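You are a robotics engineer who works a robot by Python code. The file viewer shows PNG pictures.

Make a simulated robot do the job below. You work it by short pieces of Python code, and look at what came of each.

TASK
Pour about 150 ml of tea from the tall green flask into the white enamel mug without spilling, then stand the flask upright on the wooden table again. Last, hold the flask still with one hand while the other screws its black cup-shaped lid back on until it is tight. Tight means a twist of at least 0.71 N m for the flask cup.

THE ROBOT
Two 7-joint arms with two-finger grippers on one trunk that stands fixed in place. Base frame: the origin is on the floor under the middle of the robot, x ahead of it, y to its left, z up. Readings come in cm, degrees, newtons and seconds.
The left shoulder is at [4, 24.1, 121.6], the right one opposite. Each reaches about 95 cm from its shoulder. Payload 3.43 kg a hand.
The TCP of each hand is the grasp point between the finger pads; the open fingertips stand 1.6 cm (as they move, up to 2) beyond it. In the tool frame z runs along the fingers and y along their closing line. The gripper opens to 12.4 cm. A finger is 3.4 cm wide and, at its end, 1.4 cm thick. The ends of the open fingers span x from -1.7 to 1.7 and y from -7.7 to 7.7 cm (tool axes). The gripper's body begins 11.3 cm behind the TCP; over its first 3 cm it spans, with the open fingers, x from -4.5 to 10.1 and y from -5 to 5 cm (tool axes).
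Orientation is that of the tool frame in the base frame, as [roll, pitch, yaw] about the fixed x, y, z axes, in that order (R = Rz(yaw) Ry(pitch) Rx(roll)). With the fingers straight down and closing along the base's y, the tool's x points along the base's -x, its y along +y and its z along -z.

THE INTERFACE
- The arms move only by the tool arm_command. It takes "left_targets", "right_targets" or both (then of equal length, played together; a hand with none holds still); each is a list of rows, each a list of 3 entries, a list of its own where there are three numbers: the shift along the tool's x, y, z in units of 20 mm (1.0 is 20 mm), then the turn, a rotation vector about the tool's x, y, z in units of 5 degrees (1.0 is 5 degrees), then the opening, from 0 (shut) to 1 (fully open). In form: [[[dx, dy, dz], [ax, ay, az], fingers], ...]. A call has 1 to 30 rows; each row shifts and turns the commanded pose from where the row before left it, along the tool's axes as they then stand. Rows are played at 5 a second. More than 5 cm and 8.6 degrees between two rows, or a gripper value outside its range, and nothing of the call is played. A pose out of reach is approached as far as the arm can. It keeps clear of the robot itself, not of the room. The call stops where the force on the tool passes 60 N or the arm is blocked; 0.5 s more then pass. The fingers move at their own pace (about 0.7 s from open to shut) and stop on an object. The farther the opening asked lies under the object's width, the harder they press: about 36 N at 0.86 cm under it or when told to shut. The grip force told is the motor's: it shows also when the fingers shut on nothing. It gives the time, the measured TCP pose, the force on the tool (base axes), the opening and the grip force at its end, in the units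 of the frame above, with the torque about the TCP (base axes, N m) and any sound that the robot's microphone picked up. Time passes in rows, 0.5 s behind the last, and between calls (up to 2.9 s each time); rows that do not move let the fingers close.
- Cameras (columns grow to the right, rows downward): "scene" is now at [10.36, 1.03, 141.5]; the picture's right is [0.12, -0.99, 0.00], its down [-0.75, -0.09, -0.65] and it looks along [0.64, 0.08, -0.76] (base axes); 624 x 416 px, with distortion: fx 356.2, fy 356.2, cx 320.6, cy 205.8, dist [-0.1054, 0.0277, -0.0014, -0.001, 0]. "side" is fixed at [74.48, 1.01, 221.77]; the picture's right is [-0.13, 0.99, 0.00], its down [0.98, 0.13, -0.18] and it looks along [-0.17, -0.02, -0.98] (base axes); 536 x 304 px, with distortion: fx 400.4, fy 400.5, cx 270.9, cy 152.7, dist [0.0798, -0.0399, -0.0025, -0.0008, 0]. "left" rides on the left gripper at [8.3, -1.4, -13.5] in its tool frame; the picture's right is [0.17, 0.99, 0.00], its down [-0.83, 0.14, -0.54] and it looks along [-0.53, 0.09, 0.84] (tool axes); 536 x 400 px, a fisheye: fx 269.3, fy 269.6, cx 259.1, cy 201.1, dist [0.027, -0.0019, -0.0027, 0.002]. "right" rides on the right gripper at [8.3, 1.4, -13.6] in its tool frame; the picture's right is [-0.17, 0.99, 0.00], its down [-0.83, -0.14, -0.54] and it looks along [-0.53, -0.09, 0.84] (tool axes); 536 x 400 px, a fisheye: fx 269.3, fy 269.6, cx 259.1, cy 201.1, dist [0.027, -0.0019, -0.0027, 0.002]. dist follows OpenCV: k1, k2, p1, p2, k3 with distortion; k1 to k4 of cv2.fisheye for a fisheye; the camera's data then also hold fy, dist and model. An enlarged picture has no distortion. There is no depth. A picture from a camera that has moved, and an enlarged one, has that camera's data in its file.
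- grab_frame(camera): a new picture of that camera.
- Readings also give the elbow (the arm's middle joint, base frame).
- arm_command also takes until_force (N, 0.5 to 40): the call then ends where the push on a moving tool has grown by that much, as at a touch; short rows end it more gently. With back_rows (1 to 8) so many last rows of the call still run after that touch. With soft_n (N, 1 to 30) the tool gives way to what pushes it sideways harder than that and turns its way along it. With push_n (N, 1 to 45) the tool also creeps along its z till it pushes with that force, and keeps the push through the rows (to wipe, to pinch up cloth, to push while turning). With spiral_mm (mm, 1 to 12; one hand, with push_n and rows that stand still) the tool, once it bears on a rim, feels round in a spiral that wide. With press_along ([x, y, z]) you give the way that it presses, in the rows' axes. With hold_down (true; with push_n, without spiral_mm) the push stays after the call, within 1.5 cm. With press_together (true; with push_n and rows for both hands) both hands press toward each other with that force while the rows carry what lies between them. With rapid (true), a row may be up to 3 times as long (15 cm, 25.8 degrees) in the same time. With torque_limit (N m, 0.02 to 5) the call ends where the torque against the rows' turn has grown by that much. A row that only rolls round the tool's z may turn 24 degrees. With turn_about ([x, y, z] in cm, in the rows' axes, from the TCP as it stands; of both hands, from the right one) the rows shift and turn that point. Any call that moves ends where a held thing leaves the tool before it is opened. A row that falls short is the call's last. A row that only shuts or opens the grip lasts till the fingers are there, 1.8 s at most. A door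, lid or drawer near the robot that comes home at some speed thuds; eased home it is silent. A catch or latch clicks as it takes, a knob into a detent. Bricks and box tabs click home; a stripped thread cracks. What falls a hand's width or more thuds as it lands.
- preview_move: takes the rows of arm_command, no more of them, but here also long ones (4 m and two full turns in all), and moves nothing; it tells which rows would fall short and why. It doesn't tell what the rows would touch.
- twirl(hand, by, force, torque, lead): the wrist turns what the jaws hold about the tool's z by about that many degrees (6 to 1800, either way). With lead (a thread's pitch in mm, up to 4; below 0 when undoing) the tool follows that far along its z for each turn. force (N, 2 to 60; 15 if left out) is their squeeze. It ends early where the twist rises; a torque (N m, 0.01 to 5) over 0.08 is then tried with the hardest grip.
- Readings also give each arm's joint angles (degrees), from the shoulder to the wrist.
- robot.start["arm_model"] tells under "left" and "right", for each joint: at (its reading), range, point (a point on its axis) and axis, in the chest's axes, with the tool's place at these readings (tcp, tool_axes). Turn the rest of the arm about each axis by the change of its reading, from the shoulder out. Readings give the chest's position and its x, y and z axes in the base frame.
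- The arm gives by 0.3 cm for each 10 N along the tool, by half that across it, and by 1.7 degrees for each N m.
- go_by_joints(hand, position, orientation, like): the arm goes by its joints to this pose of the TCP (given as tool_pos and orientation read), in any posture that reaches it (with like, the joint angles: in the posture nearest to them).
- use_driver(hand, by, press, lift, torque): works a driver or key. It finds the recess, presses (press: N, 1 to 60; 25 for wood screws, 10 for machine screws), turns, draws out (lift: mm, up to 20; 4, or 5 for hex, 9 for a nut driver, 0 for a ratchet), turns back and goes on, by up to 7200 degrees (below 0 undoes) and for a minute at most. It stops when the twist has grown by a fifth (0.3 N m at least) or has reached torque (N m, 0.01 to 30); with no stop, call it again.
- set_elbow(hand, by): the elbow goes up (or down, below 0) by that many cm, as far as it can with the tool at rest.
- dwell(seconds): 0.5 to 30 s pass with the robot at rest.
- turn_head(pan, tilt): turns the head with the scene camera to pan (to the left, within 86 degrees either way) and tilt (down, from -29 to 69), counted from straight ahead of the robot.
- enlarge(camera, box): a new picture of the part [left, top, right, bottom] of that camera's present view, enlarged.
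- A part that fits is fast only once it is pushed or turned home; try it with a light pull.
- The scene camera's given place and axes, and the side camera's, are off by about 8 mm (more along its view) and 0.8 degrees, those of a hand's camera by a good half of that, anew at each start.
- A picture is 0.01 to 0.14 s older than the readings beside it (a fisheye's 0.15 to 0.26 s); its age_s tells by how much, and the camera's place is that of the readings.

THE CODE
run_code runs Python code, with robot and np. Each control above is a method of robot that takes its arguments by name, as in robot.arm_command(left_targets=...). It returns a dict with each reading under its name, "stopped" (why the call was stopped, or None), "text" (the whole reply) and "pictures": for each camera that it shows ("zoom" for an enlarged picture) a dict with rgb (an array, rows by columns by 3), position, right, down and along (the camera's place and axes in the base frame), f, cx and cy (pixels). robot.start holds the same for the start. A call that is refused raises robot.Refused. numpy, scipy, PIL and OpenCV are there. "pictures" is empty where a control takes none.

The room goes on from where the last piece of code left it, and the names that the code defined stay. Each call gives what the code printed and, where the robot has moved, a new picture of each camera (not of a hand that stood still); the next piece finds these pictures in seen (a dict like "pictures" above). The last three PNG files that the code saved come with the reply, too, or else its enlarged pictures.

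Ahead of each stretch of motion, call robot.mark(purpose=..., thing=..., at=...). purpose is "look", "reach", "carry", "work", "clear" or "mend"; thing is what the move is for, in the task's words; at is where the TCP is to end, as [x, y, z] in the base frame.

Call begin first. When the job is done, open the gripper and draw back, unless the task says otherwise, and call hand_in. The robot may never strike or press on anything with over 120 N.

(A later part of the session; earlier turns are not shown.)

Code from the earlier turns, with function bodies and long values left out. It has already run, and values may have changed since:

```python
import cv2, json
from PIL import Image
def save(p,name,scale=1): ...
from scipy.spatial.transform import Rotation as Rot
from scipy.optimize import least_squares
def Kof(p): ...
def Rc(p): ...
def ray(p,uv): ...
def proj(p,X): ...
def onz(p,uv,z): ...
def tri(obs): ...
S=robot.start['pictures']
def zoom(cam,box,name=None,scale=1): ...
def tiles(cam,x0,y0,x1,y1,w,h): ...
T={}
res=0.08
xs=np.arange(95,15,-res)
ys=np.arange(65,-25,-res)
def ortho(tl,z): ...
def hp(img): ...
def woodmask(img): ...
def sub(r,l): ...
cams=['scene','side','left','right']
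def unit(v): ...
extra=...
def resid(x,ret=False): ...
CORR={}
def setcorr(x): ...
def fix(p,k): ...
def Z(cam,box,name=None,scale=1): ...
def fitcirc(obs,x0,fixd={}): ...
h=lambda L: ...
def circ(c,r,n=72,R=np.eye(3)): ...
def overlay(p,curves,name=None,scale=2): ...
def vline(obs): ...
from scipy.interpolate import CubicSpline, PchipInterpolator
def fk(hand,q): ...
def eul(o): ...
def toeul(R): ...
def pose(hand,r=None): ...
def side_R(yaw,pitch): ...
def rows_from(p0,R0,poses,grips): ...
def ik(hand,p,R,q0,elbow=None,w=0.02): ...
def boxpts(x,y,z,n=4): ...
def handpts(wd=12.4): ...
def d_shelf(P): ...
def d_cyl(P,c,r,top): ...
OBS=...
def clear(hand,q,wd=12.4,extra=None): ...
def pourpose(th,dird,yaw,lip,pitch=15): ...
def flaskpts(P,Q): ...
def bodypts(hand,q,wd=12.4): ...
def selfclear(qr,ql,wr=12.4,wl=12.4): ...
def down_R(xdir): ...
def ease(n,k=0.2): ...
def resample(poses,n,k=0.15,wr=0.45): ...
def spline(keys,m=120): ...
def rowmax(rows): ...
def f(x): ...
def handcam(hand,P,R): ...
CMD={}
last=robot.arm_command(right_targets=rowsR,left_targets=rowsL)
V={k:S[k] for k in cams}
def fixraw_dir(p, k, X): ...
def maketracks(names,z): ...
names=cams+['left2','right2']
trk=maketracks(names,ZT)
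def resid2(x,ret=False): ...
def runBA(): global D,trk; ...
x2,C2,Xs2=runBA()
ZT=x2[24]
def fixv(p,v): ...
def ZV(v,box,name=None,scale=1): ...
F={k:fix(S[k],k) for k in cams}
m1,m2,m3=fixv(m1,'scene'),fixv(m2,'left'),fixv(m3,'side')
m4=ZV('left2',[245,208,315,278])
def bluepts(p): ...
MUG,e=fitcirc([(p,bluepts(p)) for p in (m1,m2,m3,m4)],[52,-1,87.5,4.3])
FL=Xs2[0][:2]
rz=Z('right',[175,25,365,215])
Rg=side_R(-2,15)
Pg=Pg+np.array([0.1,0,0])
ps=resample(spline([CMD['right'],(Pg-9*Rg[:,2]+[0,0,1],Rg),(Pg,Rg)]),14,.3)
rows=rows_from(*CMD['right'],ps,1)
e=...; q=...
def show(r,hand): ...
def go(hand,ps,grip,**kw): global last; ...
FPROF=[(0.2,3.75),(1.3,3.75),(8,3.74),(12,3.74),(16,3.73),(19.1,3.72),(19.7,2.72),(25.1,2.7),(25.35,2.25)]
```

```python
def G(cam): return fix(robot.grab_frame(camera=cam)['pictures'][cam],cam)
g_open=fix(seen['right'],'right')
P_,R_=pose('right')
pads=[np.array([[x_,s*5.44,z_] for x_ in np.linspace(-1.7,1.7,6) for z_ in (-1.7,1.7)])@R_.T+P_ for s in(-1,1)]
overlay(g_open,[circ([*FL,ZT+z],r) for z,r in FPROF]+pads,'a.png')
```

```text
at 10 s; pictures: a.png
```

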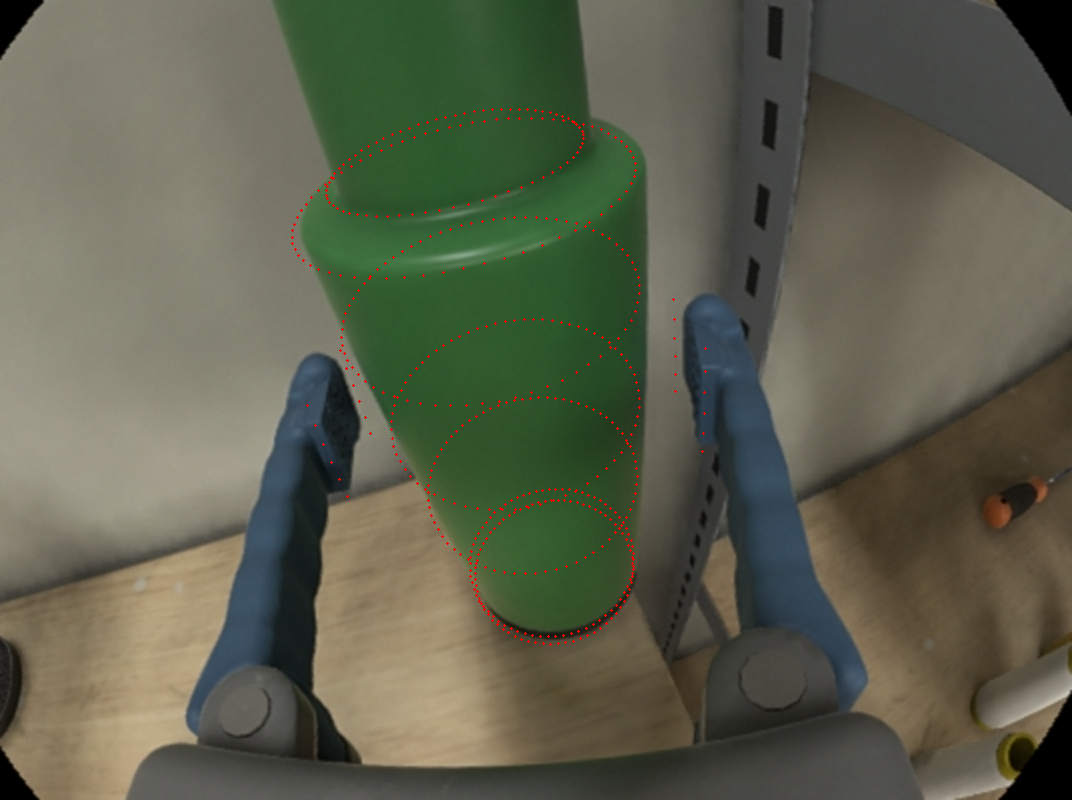

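```python
Pg2=Pg+np.array([0.1,-0.2,0])
robot.mark(purpose='reach',thing='tall green flask',at=Pg2.tolist())
r_c=go('right',[(Pg2,Rg),(Pg2,Rg),(Pg2,Rg)],[.72,.62,0])
g_c=G('right')
overlay(g_c,[circ([*FL,ZT+z],r) for z,r in FPROF],'a.png')
```

```text
t 12.2 stopped None {'tool_pos': [84.59, -4.68, 92.21], 'orientation': [179.3, -74.7, -1.3], 'wrist_force': [0.3, -0.8, 0.0], 'mean force': [0.01, 0.72, 0.48], 'torque': [-0.18, -0.01, 0.0], 'width': 7.06, 'gripper_force': 35.3, 'joint angles': [76.9, 6.6, -109.1, 55.5, 16.4, -58.8, -55.4], 'elbow': [39.48, -25.53, 112.48], "joints allow a turn about the tool's z of": [280.0, -140.0]}
at 12 s; pictures: scene, right, side, a.png
```

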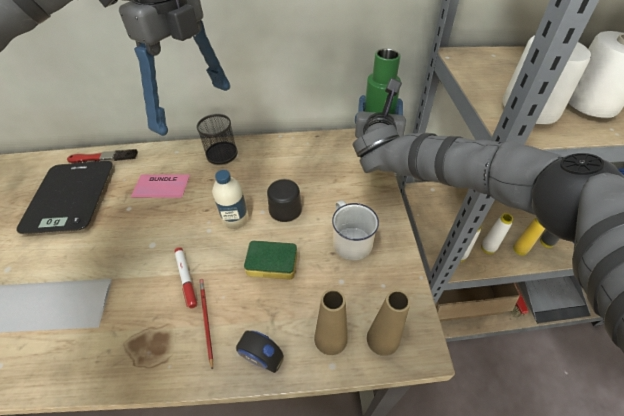

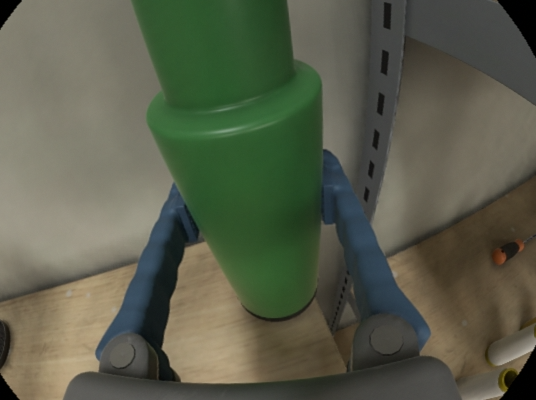

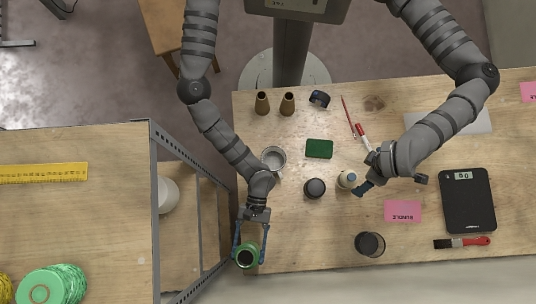

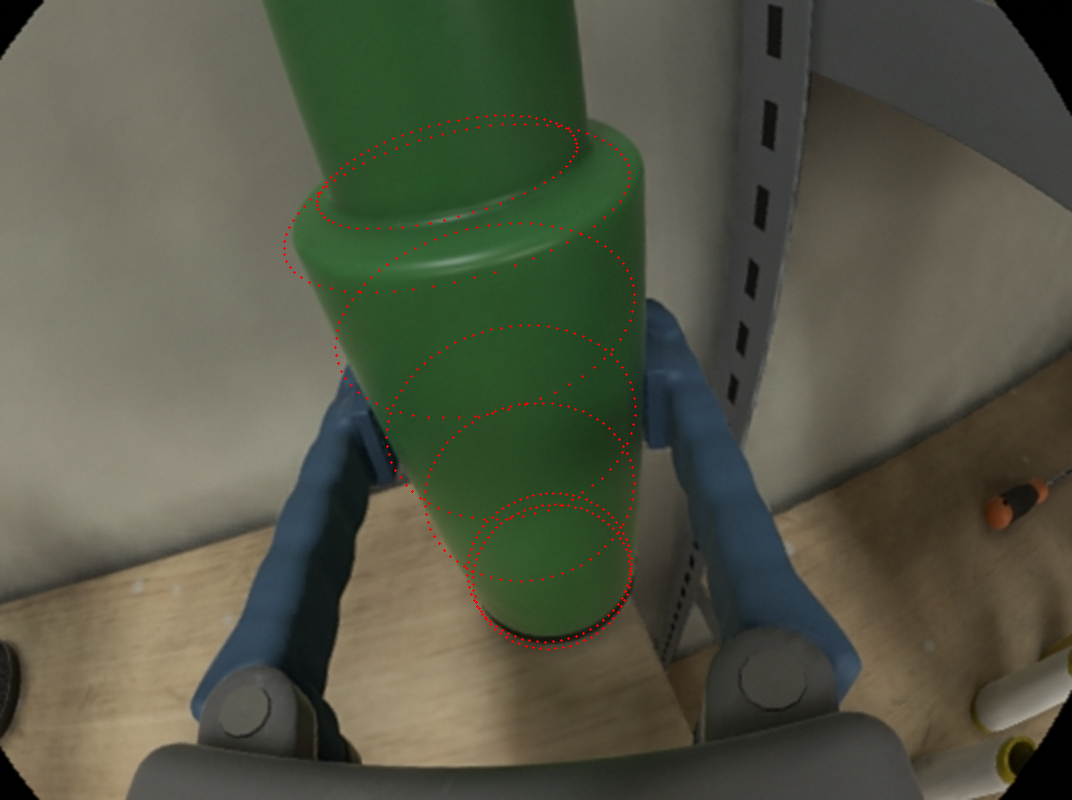

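```python
HG=12.05;HF=25.4
DIR,YAW=68,50
dv=np.array([np.cos(np.radians(DIR)),np.sin(np.radians(DIR)),0])
RF=side_R(0,15).T   # flask axes in tool frame
def PP(th,zl,s,lat=0): return pourpose(th,DIR,YAW,np.r_[MUG[:2],zl]-s*dv+lat*np.cross([0,0,1],dv))[:2]
def check(ps,step=2,q=None):
    q=q if q is not None else last['right_joint angles']
    for p_,R_ in ps[(len(ps)-1)%step::step]:
        q,e=ik('right',p_,R_,q,elbow=np.array([32,-50,114]),w=.05);cl=clear('right',q,7.4);fp=flaskpts(p_,R_@RF)
        print(p_.round(1),round(np.degrees(np.arccos((R_@RF)[2,2].clip(-1,1))),1),q.round(0),[cl[k] for k in('shelf','cone1','cone2','mug')],[round(float(OBS[k](fp).min()),1) for k in('shelf','cone2','mug','table')])
def smooth(poses,sig):
    from scipy.ndimage import gaussian_filter1d
    P=np.array([p for p,_ in poses]);Rm=poses[len(poses)//2][1];W=Rot.from_matrix([Rm.T@R for _,R in poses]).as_rotvec()
    X=np.c_[P,W];n=len(X);E=np.vstack([2*X[0]-X[:0:-1],X,2*X[-1]-X[-2::-1]]);Y=gaussian_filter1d(E,sig,axis=0)[n-1:2*n-1]
    return [(y[:3],Rm@Rot.from_rotvec(y[3:]).as_matrix()) for y in Y]
keys=[CMD['right'],(Pg2+[-0.6,0.1,4],Rg),(np.array([68,-3.5,103.5]),side_R(10,15)),(np.array([56,-6,104.]),side_R(35,18)),PP(35,107,3)]
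ps=resample(smooth(spline(keys),6),30,.2)
check(ps)
rows=rows_from(*CMD['right'],ps,0);print(rowmax(rows))
print(robot.preview_move(right_targets=rows_from(*CMD['right'],ps[1::2]+[PP(50,101,2),PP(65,94,1.5),PP(80,91,1),PP(92,90,1)],0))['text'])
```

```text
[84.5 -4.7 93.1] 0.0 [ 71.   9. -95.  58.  10. -60. -65.] [5.3, 18.2, 12.9, 6.5] [8.8, 45.3, 22.4, 0.8]
[83.9 -4.6 95.5] 0.0 [ 72.  11. -93.  63.  13. -62. -67.] [5.0, 19.0, 14.0, 8.6] [9.0, 44.8, 21.8, 3.2]
[81.7 -4.3 98.7] 0.0 [ 74.  16. -92.  74.  16. -67. -69.] [4.8, 19.5, 15.1, 11.1] [9.7, 42.5, 19.6, 6.4]
[ 77.6  -4.  101. ] 0.0 [ 74.  22. -91.  87.  19. -72. -70.] [5.9, 18.3, 14.7, 11.4] [10.8, 38.5, 15.6, 8.7]
[ 73.1  -3.7 102.5] 0.0 [ 75.  26. -90.  98.  21. -78. -69.] [7.9, 16.1, 13.5, 11.8] [12.0, 34.0, 11.6, 10.2]
[ 68.6  -3.6 103.4] 0.2 [ 75.  30. -91. 109.  22. -80. -69.] [10.3, 14.6, 12.1, 12.4] [13.0, 29.5, 8.0, 11.1]
[ 64.6  -3.9 103.7] 0.8 [ 75.  36. -91. 117.  22. -77. -72.] [11.1, 14.7, 11.3, 13.1] [13.5, 25.4, 5.5, 11.4]
[ 61.   -4.5 103.9] 1.7 [ 75.  43. -92. 124.  20. -69. -77.] [10.2, 14.7, 11.5, 13.8] [13.5, 21.6, 3.7, 11.5]
[ 57.5  -5.5 103.9] 3.2 [ 75.  49. -92. 129.  20. -59. -85.] [9.7, 15.0, 10.9, 13.4] [13.0, 17.8, 3.4, 11.5]
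[ 54.5  -6.8 103.6] 8.4 [ 75.  55. -89. 133.  30. -54. -98.] [9.5, 15.3, 10.7, 12.7] [11.6, 14.2, 2.8, 10.8]
[ 52.1  -8.2 102.4] 16.1 [  73.   57.  -85.  136.   44.  -56. -113.] [9.6, 15.3, 10.3, 11.2] [10.1, 11.6, 3.0, 9.6]
[ 50.1  -9.7 100.7] 23.8 [  72.   59.  -82.  137.   57.  -60. -124.] [9.4, 14.1, 10.1, 9.8] [9.2, 10.1, 5.7, 7.9]
[ 48.6 -11.2  99. ] 30.1 [  71.   60.  -80.  137.   65.  -64. -132.] [9.2, 13.7, 8.3, 9.4] [9.0, 9.6, 7.4, 6.4]
[ 47.8 -12.1  97.9] 33.8 [  71.   61.  -80.  137.   69.  -66. -136.] [9.1, 13.4, 7.5, 9.6] [9.2, 9.2, 8.1, 5.5]
[ 47.6 -12.4  97.5] 35.0 [  70.   61.  -80.  137.   71.  -67. -137.] [9.0, 13.3, 7.3, 9.6] [9.3, 9.1, 8.3, 5.2]
(np.float64(2.37), np.float64(4.34))
every row is in reach
at 12 s; pictures: scene, side
```

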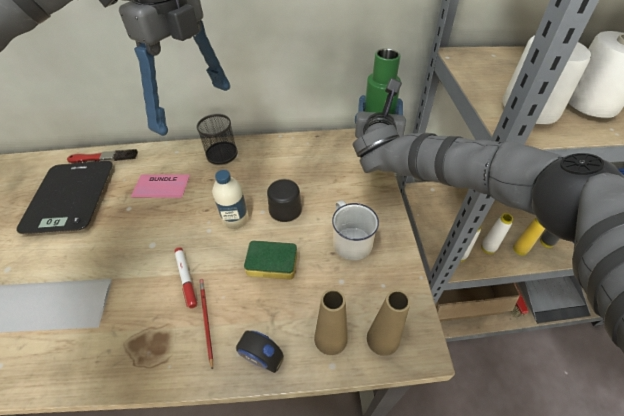

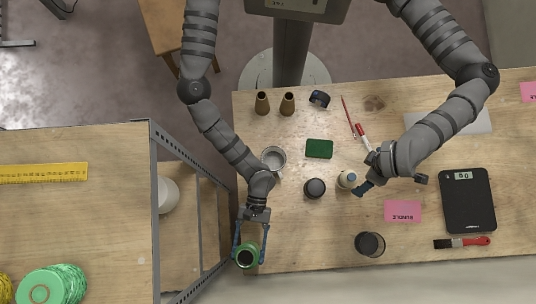

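```python
keys=[CMD['right'],(Pg2+[-0.6,0.1,4],Rg),(np.array([68,-3.5,103.8]),side_R(10,15)),(np.array([56,-6.3,105.]),side_R(35,18)),PP(35,107,3)]
ps=resample(smooth(spline(keys),6),30,.2)
robot.mark(purpose='carry',thing='tall green flask',at=ps[-1][0].tolist())
r35=go('right',ps,0)
print(ps[-1][0],toeul(ps[-1][1]),clear('right',last['right_joint angles'],7.4))
Pc,Rc_=pose('right',r_c)
FT=(Rc_.T@(np.array([84.58,-4.68,ZT])-Pc),Rc_.T)   # flask base and axes in tool frame
def flaskworld(r=None):
    P,R=pose('right',r);return P+R@FT[0],R@FT[1]
def flaskcurves(r=None):
    B,Q=flaskworld(r);return [circ(B+Q[:,2]*z,r_,R=Q) for z,r_ in FPROF]
def boxat(cam,X,hw,hh=None):
    p=fix(V['left2'],'left') if cam=='left' else F[cam];u=proj(p,X)[0];hh=hh or hw
    return [int(u[0]-hw),int(u[1]-hh),int(u[0]+hw),int(u[1]+hh)]
B,Q=flaskworld();M=B+Q[:,2]*HF
zl=ZV('left2',boxat('left',M,45));overlay(zl,flaskcurves()[-2:],'a.png')
zs_=Z('scene',boxat('scene',M-[0,3,10],120,80));overlay(zs_,flaskcurves(),'b.png')
```

```text
t 18.9 stopped None {'tool_pos': [47.79, -12.41, 97.41], 'orientation': [166.5, -40.6, 62.1], 'wrist_force': [0.0, -0.3, -6.5], 'torque': [0.16, -0.06, -0.03], 'width': 7.06, 'gripper_force': 35.3, 'joint angles': [110.9, 55.9, -126.5, 136.3, 57.1, -45.3, -123.0], 'elbow': [25.76, -52.97, 127.98], "joints allow a turn about the tool's z of": [310.0, -70.0]}
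[ 47.56 -12.4   97.5 ] [166.51 -40.55  61.96] {'shelf': 8.9, 'cone1': 13.4, 'cone2': 7.5, 'mug': 9.6, 'oil': 30.9, 'lid': 25.0, 'table': 13.9}
Traceback (most recent call last):
  File "code22", line 17, in <module>
    zl=ZV('left2',boxat('left',M,45));overlay(zl,flaskcurves()[-2:],'a.png')
  File "code17", line 8, in ZV
    def ZV(v,box,name=None,scale=1): return fixv(zoom(v.rstrip('0123456789'),box,name,scale),v)
                                                 ~~~~^^^^^^^^^^^^^^^^^^^^^^^^^^^^^^^^^^^^^^^
  File "code2", line 30, in zoom
    z=robot.enlarge(camera=cam,box=box)['pictures']['zoom']
      ~~~~~~~~~~~~~^^^^^^^^^^^^^^^^^^^^
Refused: 417 is not a number from 0 to 400
at 19 s; pictures: scene, right, side
```

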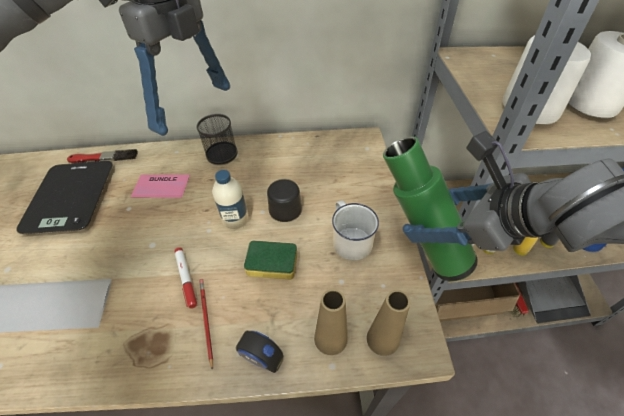

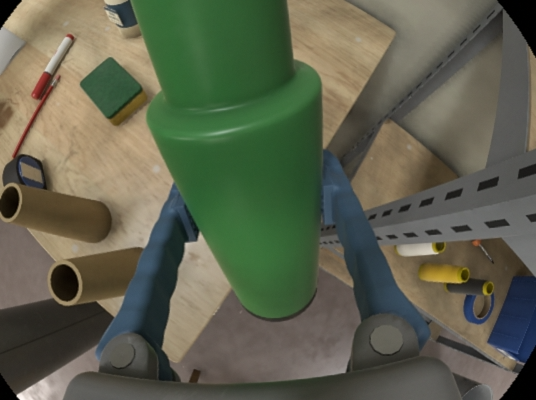

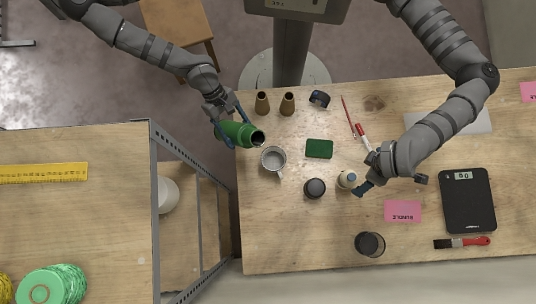

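```python
w0=robot.dwell(seconds=3);show(w0,'right')
B,Q=flaskworld();M=B+Q[:,2]*HF
zs_=Z('scene',boxat('scene',M-[0,3,10],120,80));overlay(zs_,flaskcurves(),'b.png')
zz=Z('side',boxat('side',M,35,20),'a.png',2)
save(G('left'),'c.png',2)
```

```text
t 21.9 stopped None {'tool_pos': [47.76, -12.41, 97.36], 'orientation': [166.5, -40.6, 62.1], 'wrist_force': [-0.5, 0.3, -6.9], 'mean force': [-0.13, 0.08, -7.19], 'torque': [0.1, -0.04, -0.01], 'width': 7.06, 'gripper_force': 35.4, 'joint angles': [110.8, 55.8, -126.5, 136.4, 56.9, -45.4, -122.8], 'elbow': [25.76, -52.97, 127.98]}
at 22 s; pictures: scene, side, b.png, a.png, c.png
```

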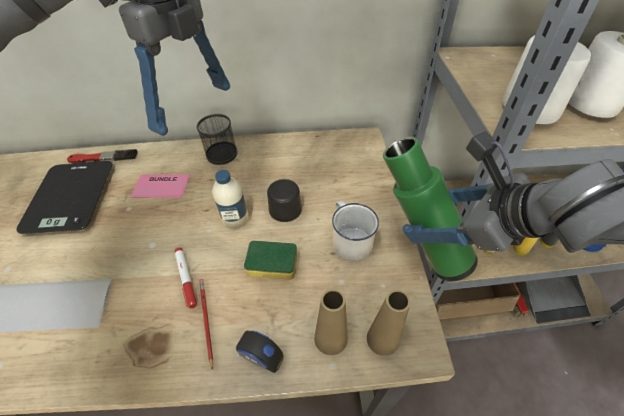

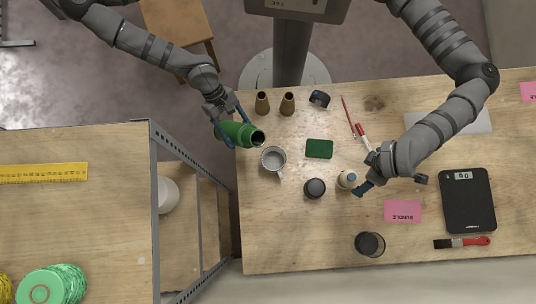

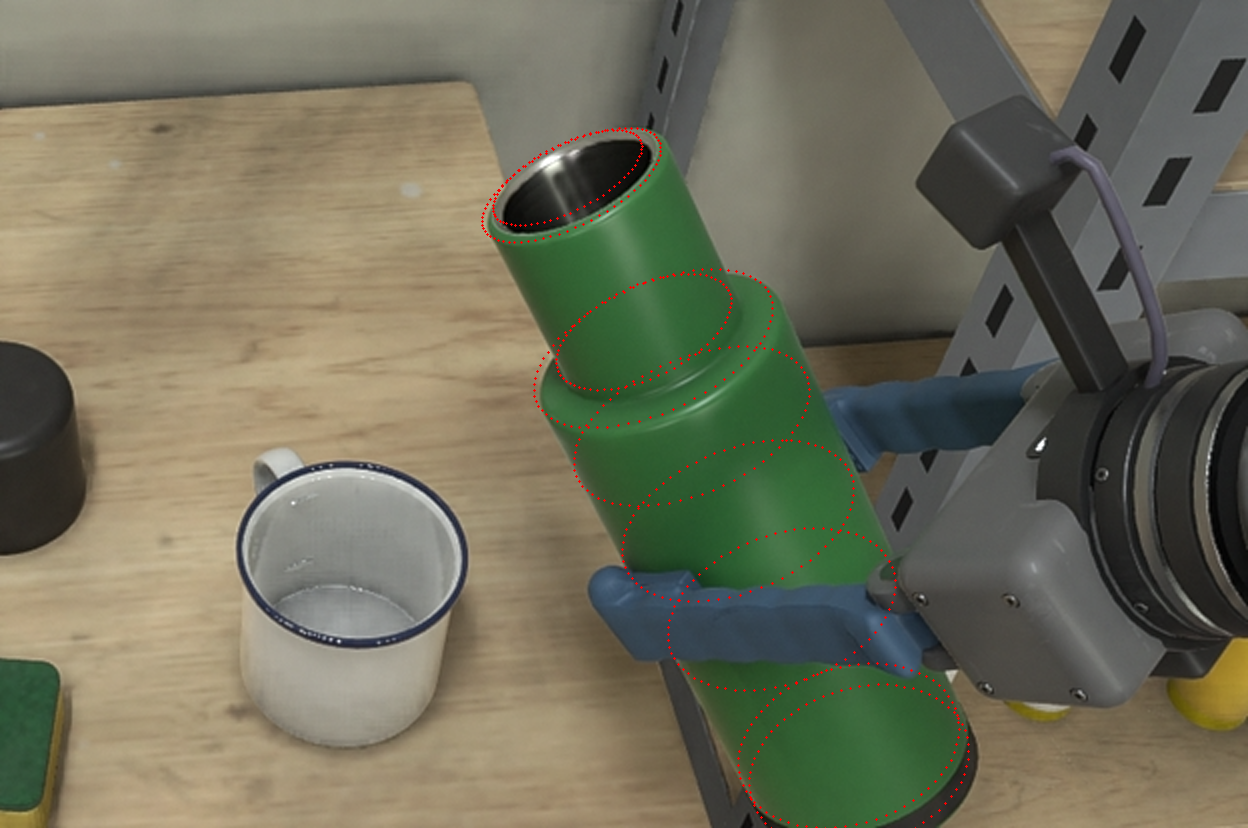

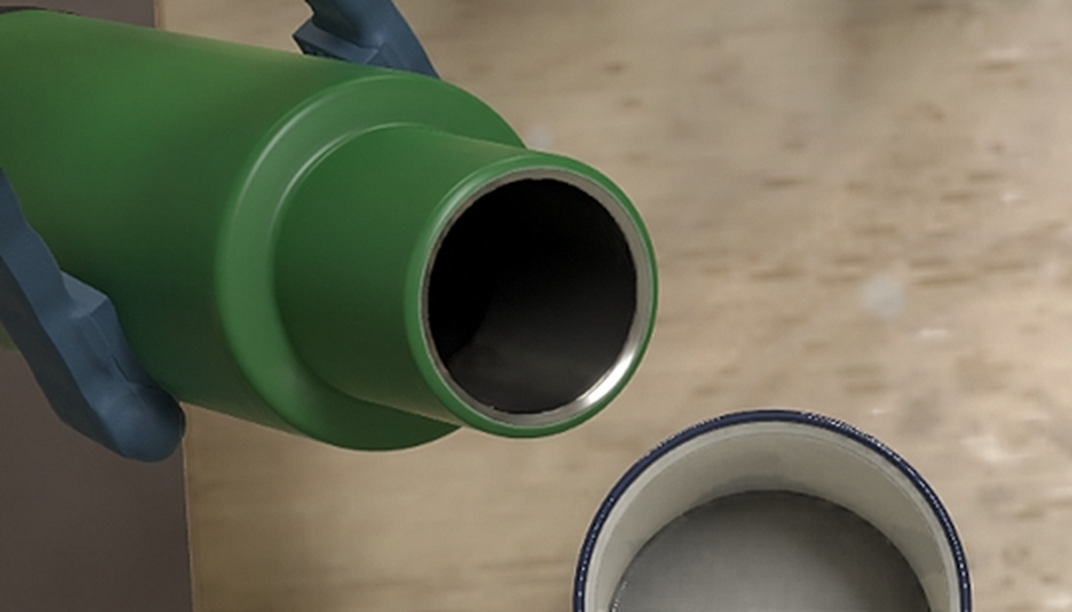

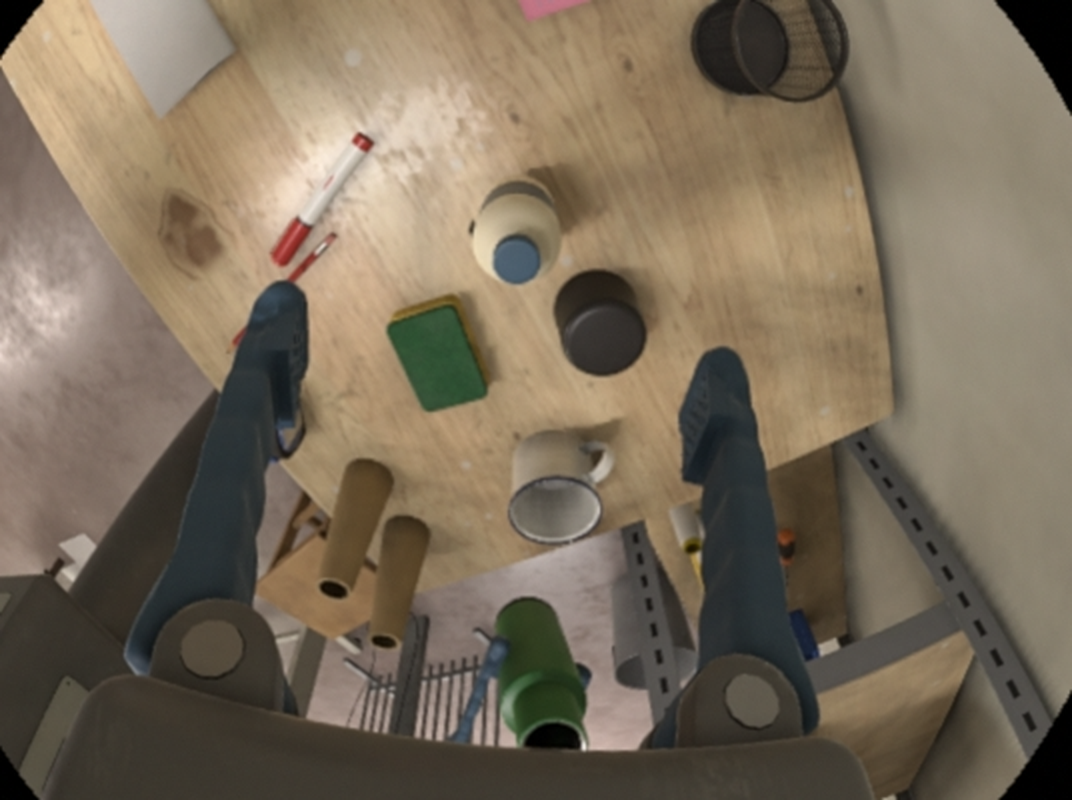

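```python
ZL=PchipInterpolator([35,60,70,75,80,85,95],[107,96.3,92.6,91.4,90.7,90.3,90.1]);SL=PchipInterpolator([35,60,70,95],[3,1.6,1.3,1.3])
def PT(th): return PP(th,float(ZL(th)),float(SL(th)),0.2)
check([PT(t) for t in (45,55,60,65,70,75,80,85,90)],1)
TH=35
def tilt(to,n,k=.25,hold=0):
    global TH
    ps=[PT(TH+(to-TH)*u) for u in ease(n,k)];ps+=[ps[-1]]*hold;r=go('right',ps,0);TH=to;return r
def looks():
    B,Q=flaskworld();M=B+Q[:,2]*HF
    print('tilt',np.degrees(np.arccos(Q[2,2])),'mouth',M)
    zl=ZV('left2',boxat('left',(M+MUG[:3])/2,55));zs=Z('scene',[305,178,440,268]);zz=Z('side',boxat('side',M,35,20))
    im=np.zeros((720,1160,3),np.uint8)
    im[:536,:536]=(255*(np.asarray(zl['rgb'])/255.)**.6).astype(np.uint8)[::-1,::-1];a_=zs['rgb'];im[:a_.shape[0],536:536+a_.shape[1]]=a_;a_=zz['rgb'];im[414:414+a_.shape[0],536:536+a_.shape[1]]=a_[:306]
    Image.fromarray(im).save('a.png');return zl,zs,zz
robot.mark(purpose='work',thing='tall green flask',at=PT(80)[0].tolist())
tilt(60,12);L=looks()
```

```text
[ 47.1 -13.1  94.8] 45.0 [  74.   56.  -85.  135.   76.  -78. -134.] [8.6, 12.9, 6.9, 8.1] [9.5, 8.9, 7.3, 3.4]
[ 46.8 -13.7  92.7] 55.0 [  74.   51.  -85.  132.   83.  -92. -130.] [8.3, 12.9, 6.3, 7.7] [9.5, 8.9, 5.4, 2.5]
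[ 46.7 -13.9  91.8] 60.0 [  74.   48.  -86.  130.   87.  -98. -128.] [8.2, 12.6, 6.0, 7.8] [9.5, 8.9, 4.2, 2.3]
[ 46.7 -14.   90.9] 65.0 [  75.   44.  -87.  128.   91. -105. -125.] [8.2, 11.7, 5.8, 8.1] [9.5, 8.9, 3.0, 2.2]
[ 46.6 -14.2  90.4] 70.0 [  75.   41.  -87.  125.   95. -111. -123.] [8.1, 11.0, 5.8, 8.4] [9.5, 9.0, 2.5, 2.5]
[ 46.6 -14.3  90.4] 75.0 [  75.   38.  -87.  123.  101. -119. -119.] [8.1, 10.5, 5.7, 8.8] [9.5, 9.0, 1.9, 3.4]
[ 46.6 -14.3  90.8] 80.0 [  75.   35.  -87.  121.  107. -128. -115.] [8.1, 10.4, 5.7, 9.1] [9.5, 9.0, 1.5, 4.8]
[ 46.6 -14.3  91.6] 85.0 [  76.   31.  -86.  118.  116. -137. -110.] [8.1, 10.3, 5.8, 9.3] [9.5, 9.0, 1.4, 6.6]
[ 46.6 -14.1  92.7] 90.0 [  76.   28.  -86.  115.  126. -148. -102.] [8.1, 10.4, 6.1, 9.5] [9.5, 8.9, 1.6, 8.7]
t 24.7 stopped None {'tool_pos': [46.93, -14.02, 91.67], 'orientation': [163.8, -15.9, 63.1], 'wrist_force': [-0.4, -0.2, -8.6], 'torque': [0.16, -0.09, 0.01], 'width': 7.06, 'gripper_force': 35.8, 'joint angles': [109.9, 39.9, -126.7, 129.8, 79.7, -66.4, -124.2], 'elbow': [32.84, -45.81, 129.98], "joints allow a turn about the tool's z of": [300.0, -50.0]}
tilt 59.416252825285184 mouth [51.3  -3.32 98.51]
at 25 s; pictures: scene, right, side, a.png
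```

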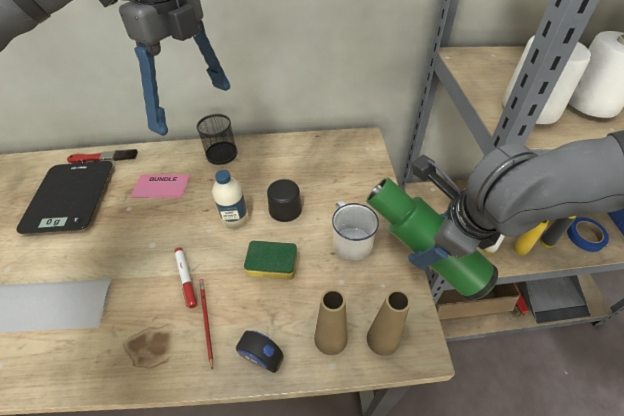

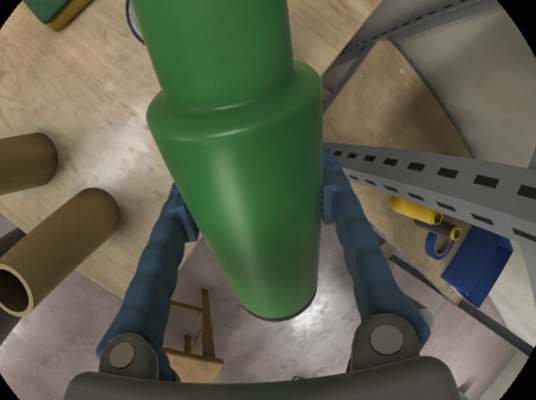

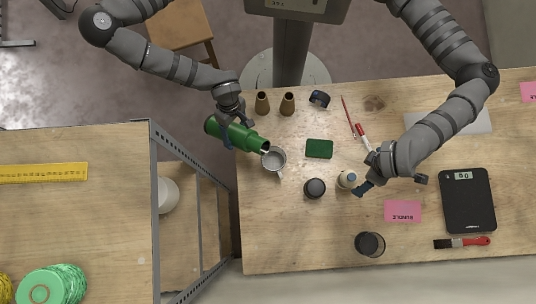

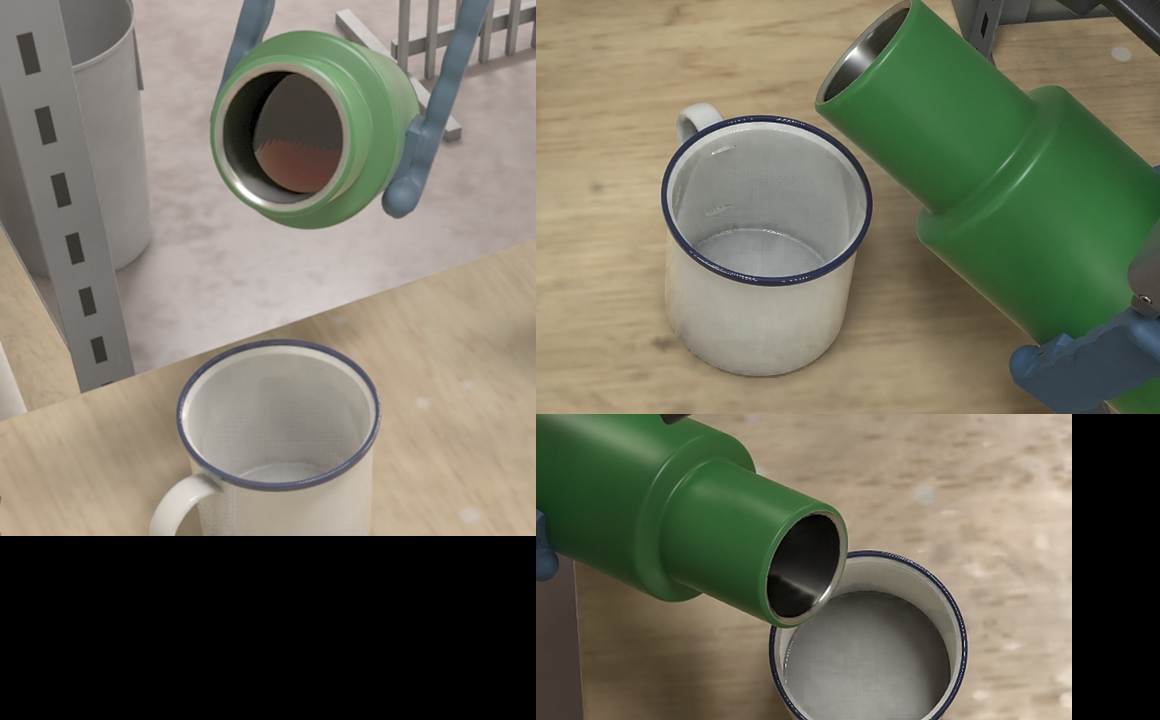

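```python
B,Q=flaskworld();zl=L[0]
def hitcyl(p,uv,r):
    o=Q.T@(p['position']-B);d=Q.T@ray(p,uv);a_=d[:2]@d[:2];b_=o[:2]@d[:2];c_=o[:2]@o[:2]-r*r
    t=(-b_+np.sqrt(b_*b_-a_*c_))/a_;X=o+t*d;return X[2],(Q@X+B)[2]
def vol(th,dz,ri):
    s=np.linspace(0,24.8,500);r=np.where(s<5.8,2.22,ri);y=np.clip((-2.22+(s*np.cos(np.radians(th))+dz)/np.sin(np.radians(th)))/r,-1,1)
    return np.trapezoid(r*r*(np.pi/2+np.arcsin(y)+y*np.sqrt(1-y*y)),s)
lipz=(B+Q[:,2]*HF)[2]-2.22*np.sin(np.radians(59.4))
for ri in (3.0,3.25,3.5):
    hs=[hitcyl(zl,(535-u_,535-v_),ri) for u_,v_ in [(257,150),(270,141),(300,146),(330,154)]];print(ri,np.array(hs).T)
    dz=np.mean([h_[1] for h_ in hs])-lipz;v=vol(59.4,dz,ri);ths=np.arange(60,90,.1);vs=np.array([vol(t,0,ri) for t in ths])
    print('  V',v,'onset',ths[np.argmax(vs<v)],'end',ths[np.argmax(vs<v-150)])
overlay(zl,flaskcurves()[-4:],'b.png')
```

```text
3.0 [[ 11.65   7.62  -2.19 -12.96]
 [ 90.9   89.06  83.54  77.29]]
  V 14.489534956364706 onset 60.0 end 60.0
3.25 [[ 10.3    6.16  -3.86 -14.98]
 [ 90.14  88.26  82.62  76.17]]
  V 5.090661198562161 onset 60.0 end 60.0
3.5 [[  8.94   4.7   -5.53 -16.99]
 [ 89.39  87.45  81.7   75.05]]
  V 0.6754904767728248 onset 60.0 end 60.0
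at 25 s; pictures: b.png
```

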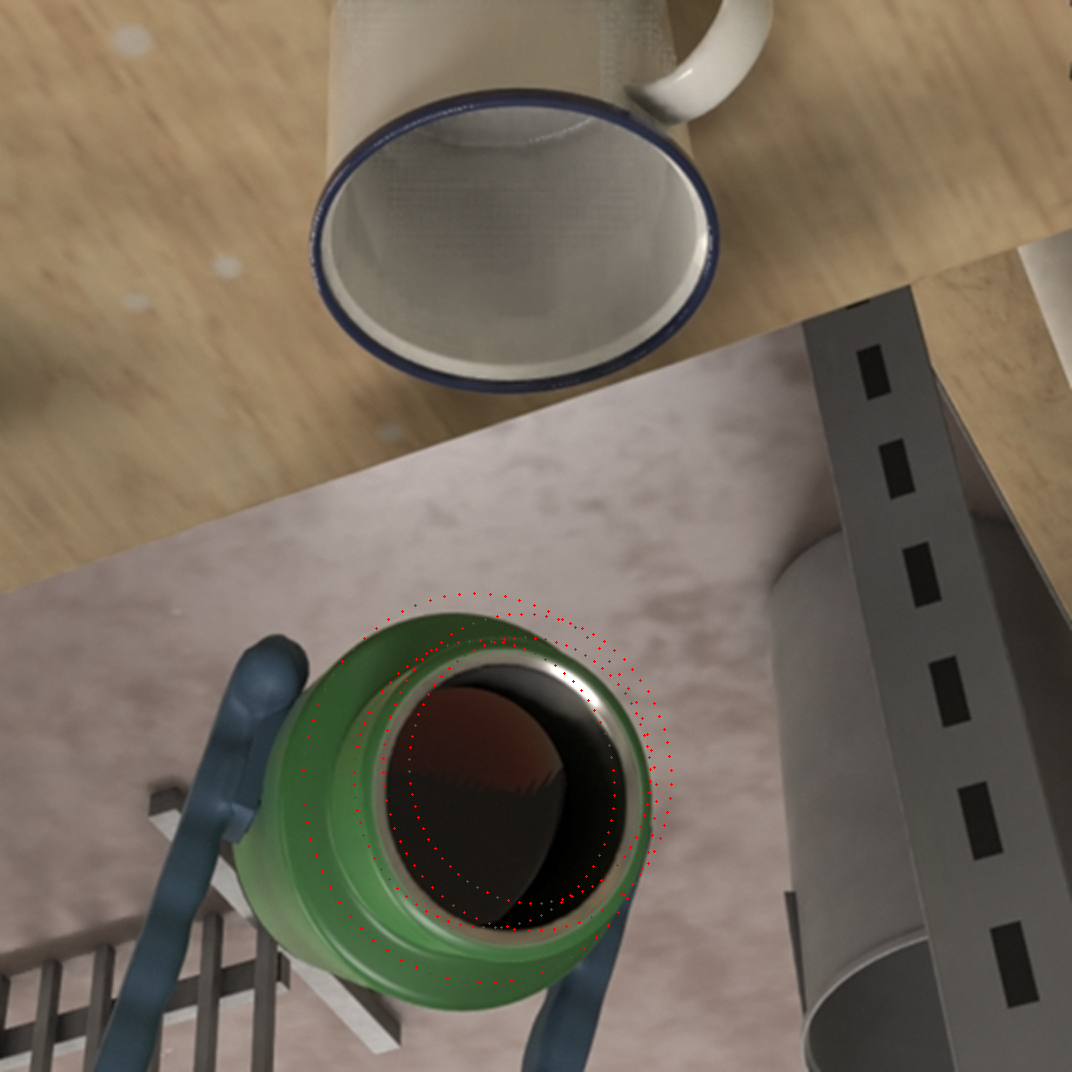

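```python
zl,zs,zz=L
print(last['left_tool_pos'],last['left_orientation'],zl['raw']['position'],V['left2']['position'])
for p in (zl,zs,zz,fix(zl['raw'],'left')): print(fitcirc([(p,bluepts(p))],MUG,{2:MUG[2]}))
print(tri([(zl,(506/2,795/2)),(zs,(868-536,53)),(zz,(807-536,566-414))]),B+Q[:,2]*HF)
```

```text
[56.17, 27.06, 110.08] [-179.9, 0.3, 65.2] [ 58.22  35.28 123.61] [ 58.18  35.31 123.61]
(array([52.19, -0.65, 88.16,  4.29]), np.float64(0.048083752116143144))
(array([52.31, -0.62, 88.16,  4.27]), np.float64(0.07216895335056904))
(array([52.39, -0.62, 88.16,  4.28]), np.float64(0.046293113430505094))
(array([52.25, -0.58, 88.16,  4.28]), np.float64(0.0478352020582283))
(array([50.91, -3.5 , 98.85]), [0.14, 0.11, 0.19]) [51.3  -3.32 98.51]
at 25 s; pictures: none, as the robot has not moved
```

```python
ths=np.arange(60,90,.1)
for ri in (2.22,3.0,3.5):
    v=vol(59.,-2.85,ri);vs=np.array([vol(t,0,ri) for t in ths]);print(ri,'Vmax',v,'onset>=',ths[np.argmax(vs<v)])
tilt(72,10);L=looks()
```

```text
2.22 Vmax 241.09749731450665 onset>= 76.50000000000023
3.0 Vmax 438.52694991552755 onset>= 75.20000000000022
3.5 Vmax 593.7659453799304 onset>= 74.5000000000002
t 27.1 stopped None {'tool_pos': [46.75, -14.29, 90.19], 'orientation': [163.0, -4.0, 63.4], 'wrist_force': [-0.1, 0.3, -7.2], 'torque': [0.19, -0.1, -0.04], 'width': 7.06, 'gripper_force': 34.8, 'joint angles': [111.4, 29.8, -129.1, 124.4, 91.5, -72.8, -124.7], 'elbow': [35.57, -40.41, 131.69], "joints allow a turn about the tool's z of": [290.0, -40.0]}
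tilt 71.34107076512377 mouth [51.54 -2.5  94.5 ]
at 27 s; pictures: scene, right, side, a.png
```

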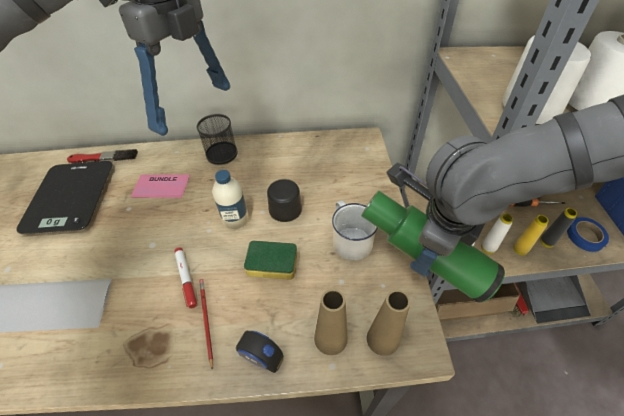

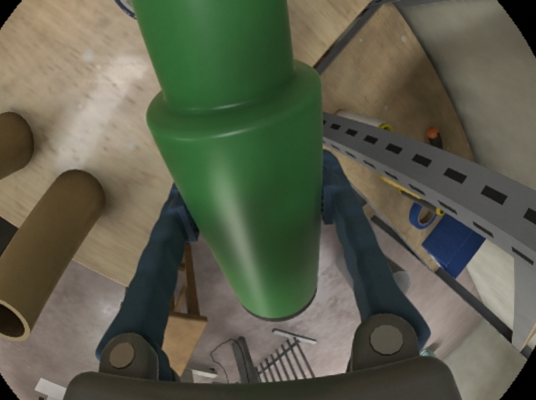

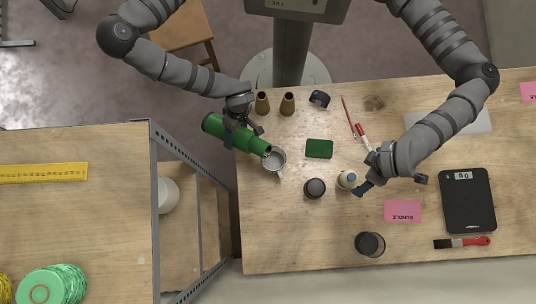

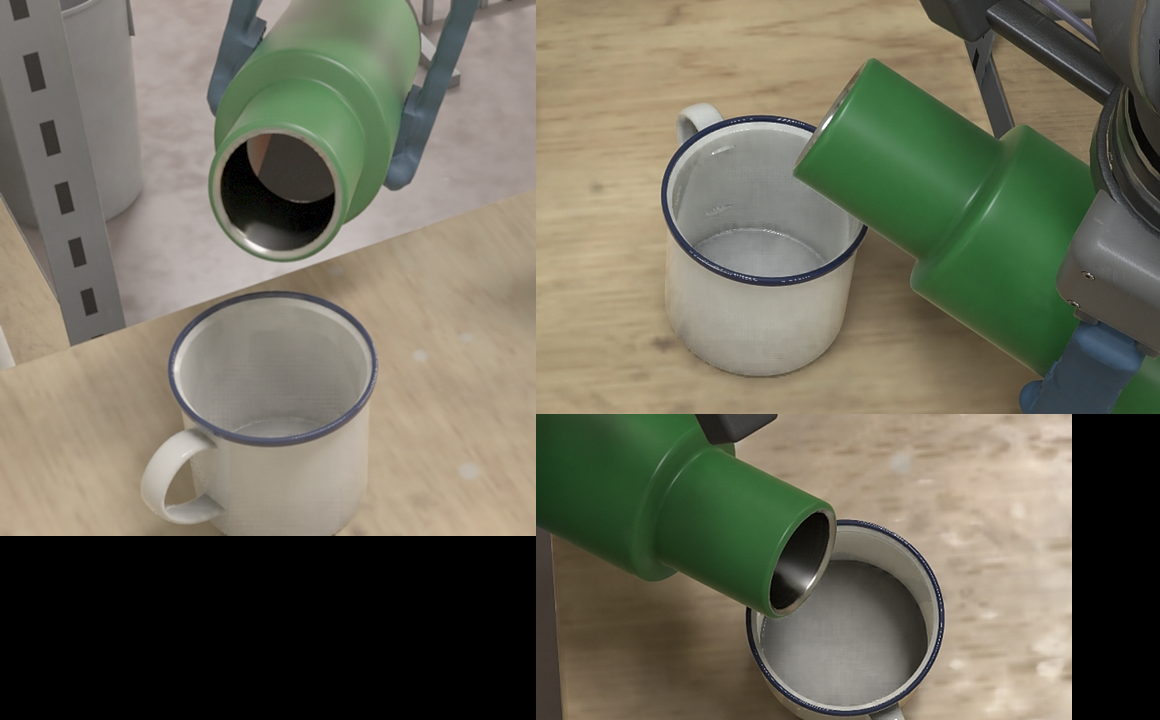

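```python
for ri in (2.22,3.0,3.5):
    v=vol(71.,-1.8,ri);vs=np.array([vol(t,0,ri) for t in ths]);print(ri,'Vmax',v,'onset>=',ths[np.argmax(vs<v)])
tilt(77,10);L=looks()
```

```text
2.22 Vmax 198.55207853919507 onset>= 79.50000000000028
3.0 Vmax 360.00089599626534 onset>= 78.90000000000026
3.5 Vmax 484.9146045832774 onset>= 78.50000000000026
t 29.4 stopped None {'tool_pos': [46.68, -14.24, 90.34], 'orientation': [162.4, 1.1, 63.4], 'wrist_force': [0.3, -0.3, -8.0], 'torque': [0.18, -0.09, -0.03], 'width': 7.06, 'gripper_force': 35.8, 'joint angles': [112.5, 25.5, -129.8, 121.9, 97.6, -75.9, -125.5], 'elbow': [36.44, -37.49, 132.67], "joints allow a turn about the tool's z of": [300.0, -50.0]}
tilt 76.47239901199487 mouth [51.58 -2.14 93.49]
at 30 s; pictures: scene, right, side, a.png
```

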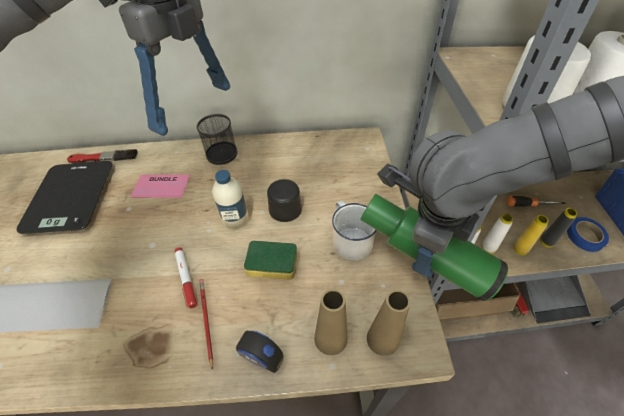

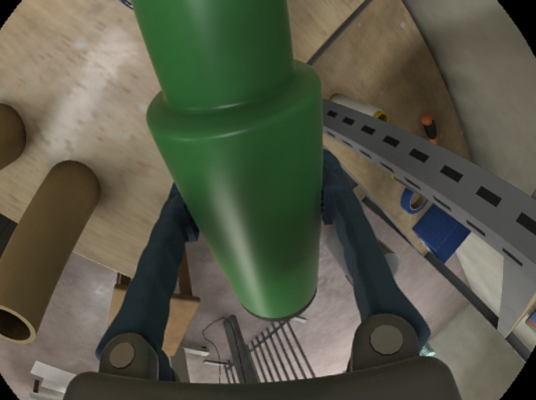

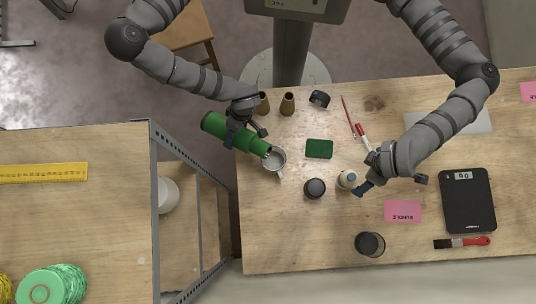

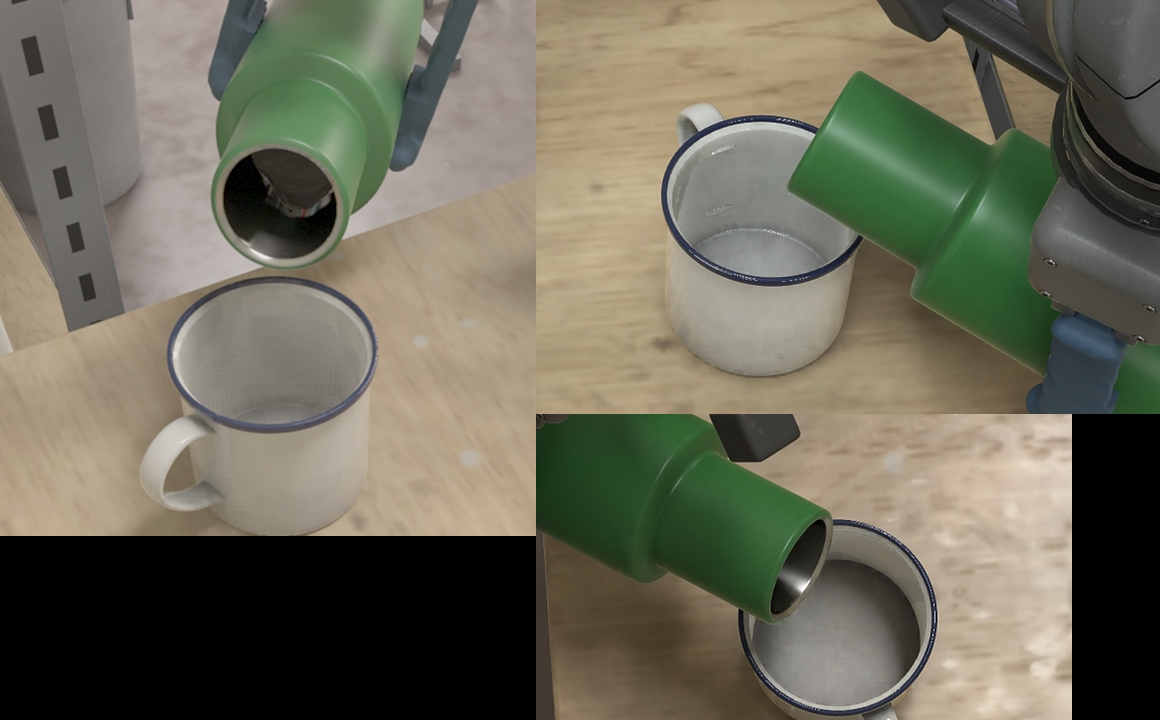

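```python
for ri in (3.0,3.3,3.5):
    v=vol(76.2,-0.95,ri);vs=np.array([vol(t,0,ri) for t in ths]);print(ri,'V',v,'onset',ths[np.argmax(vs<v)],'end',ths[np.argmax(vs<v-150)])
SB=[305,195,409,264];LB=[245,208,315,278]
REF={'scene':Z('scene',SB),'left':Z('left',LB)}
ZZ=np.arange(80.5,87.5,.02)
def wallstrip(p,az):
    t=np.radians(az);X=np.array([[MUG[0]+3.89*np.cos(a_),MUG[1]+3.89*np.sin(a_),z] for z in ZZ for a_ in t])
    uv=proj(p,X).astype(np.float32).reshape(len(ZZ),len(t),2)
    return cv2.remap(np.asarray(p['rgb']).astype(np.uint8),uv[...,0],uv[...,1],cv2.INTER_LINEAR).astype(float)
tilt(81.5,15,hold=5);L=looks()
```

```text
3.0 V 325.23674457381424 onset 80.10000000000028 end 85.00000000000036
3.3 V 388.9816075991577 onset 80.00000000000028 end 84.50000000000034
3.5 V 434.3282309392152 onset 80.00000000000028 end 84.20000000000034
t 34.6 stopped None {'tool_pos': [46.66, -14.38, 90.8], 'orientation': [162.1, 5.8, 63.4], 'wrist_force': [-0.6, 0.1, -6.9], 'mean force': [-0.08, -0.15, -7.1], 'torque': [0.14, -0.08, 0.01], 'width': 7.06, 'gripper_force': 35.3, 'joint angles': [113.6, 21.8, -130.2, 119.3, 103.8, -78.8, -126.8], 'elbow': [37.09, -35.39, 133.62], "joints allow a turn about the tool's z of": [300.0, -50.0]}
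tilt 81.18136841405203 mouth [51.64 -2.08 92.87]
at 35 s; pictures: scene, right, side, a.png
```

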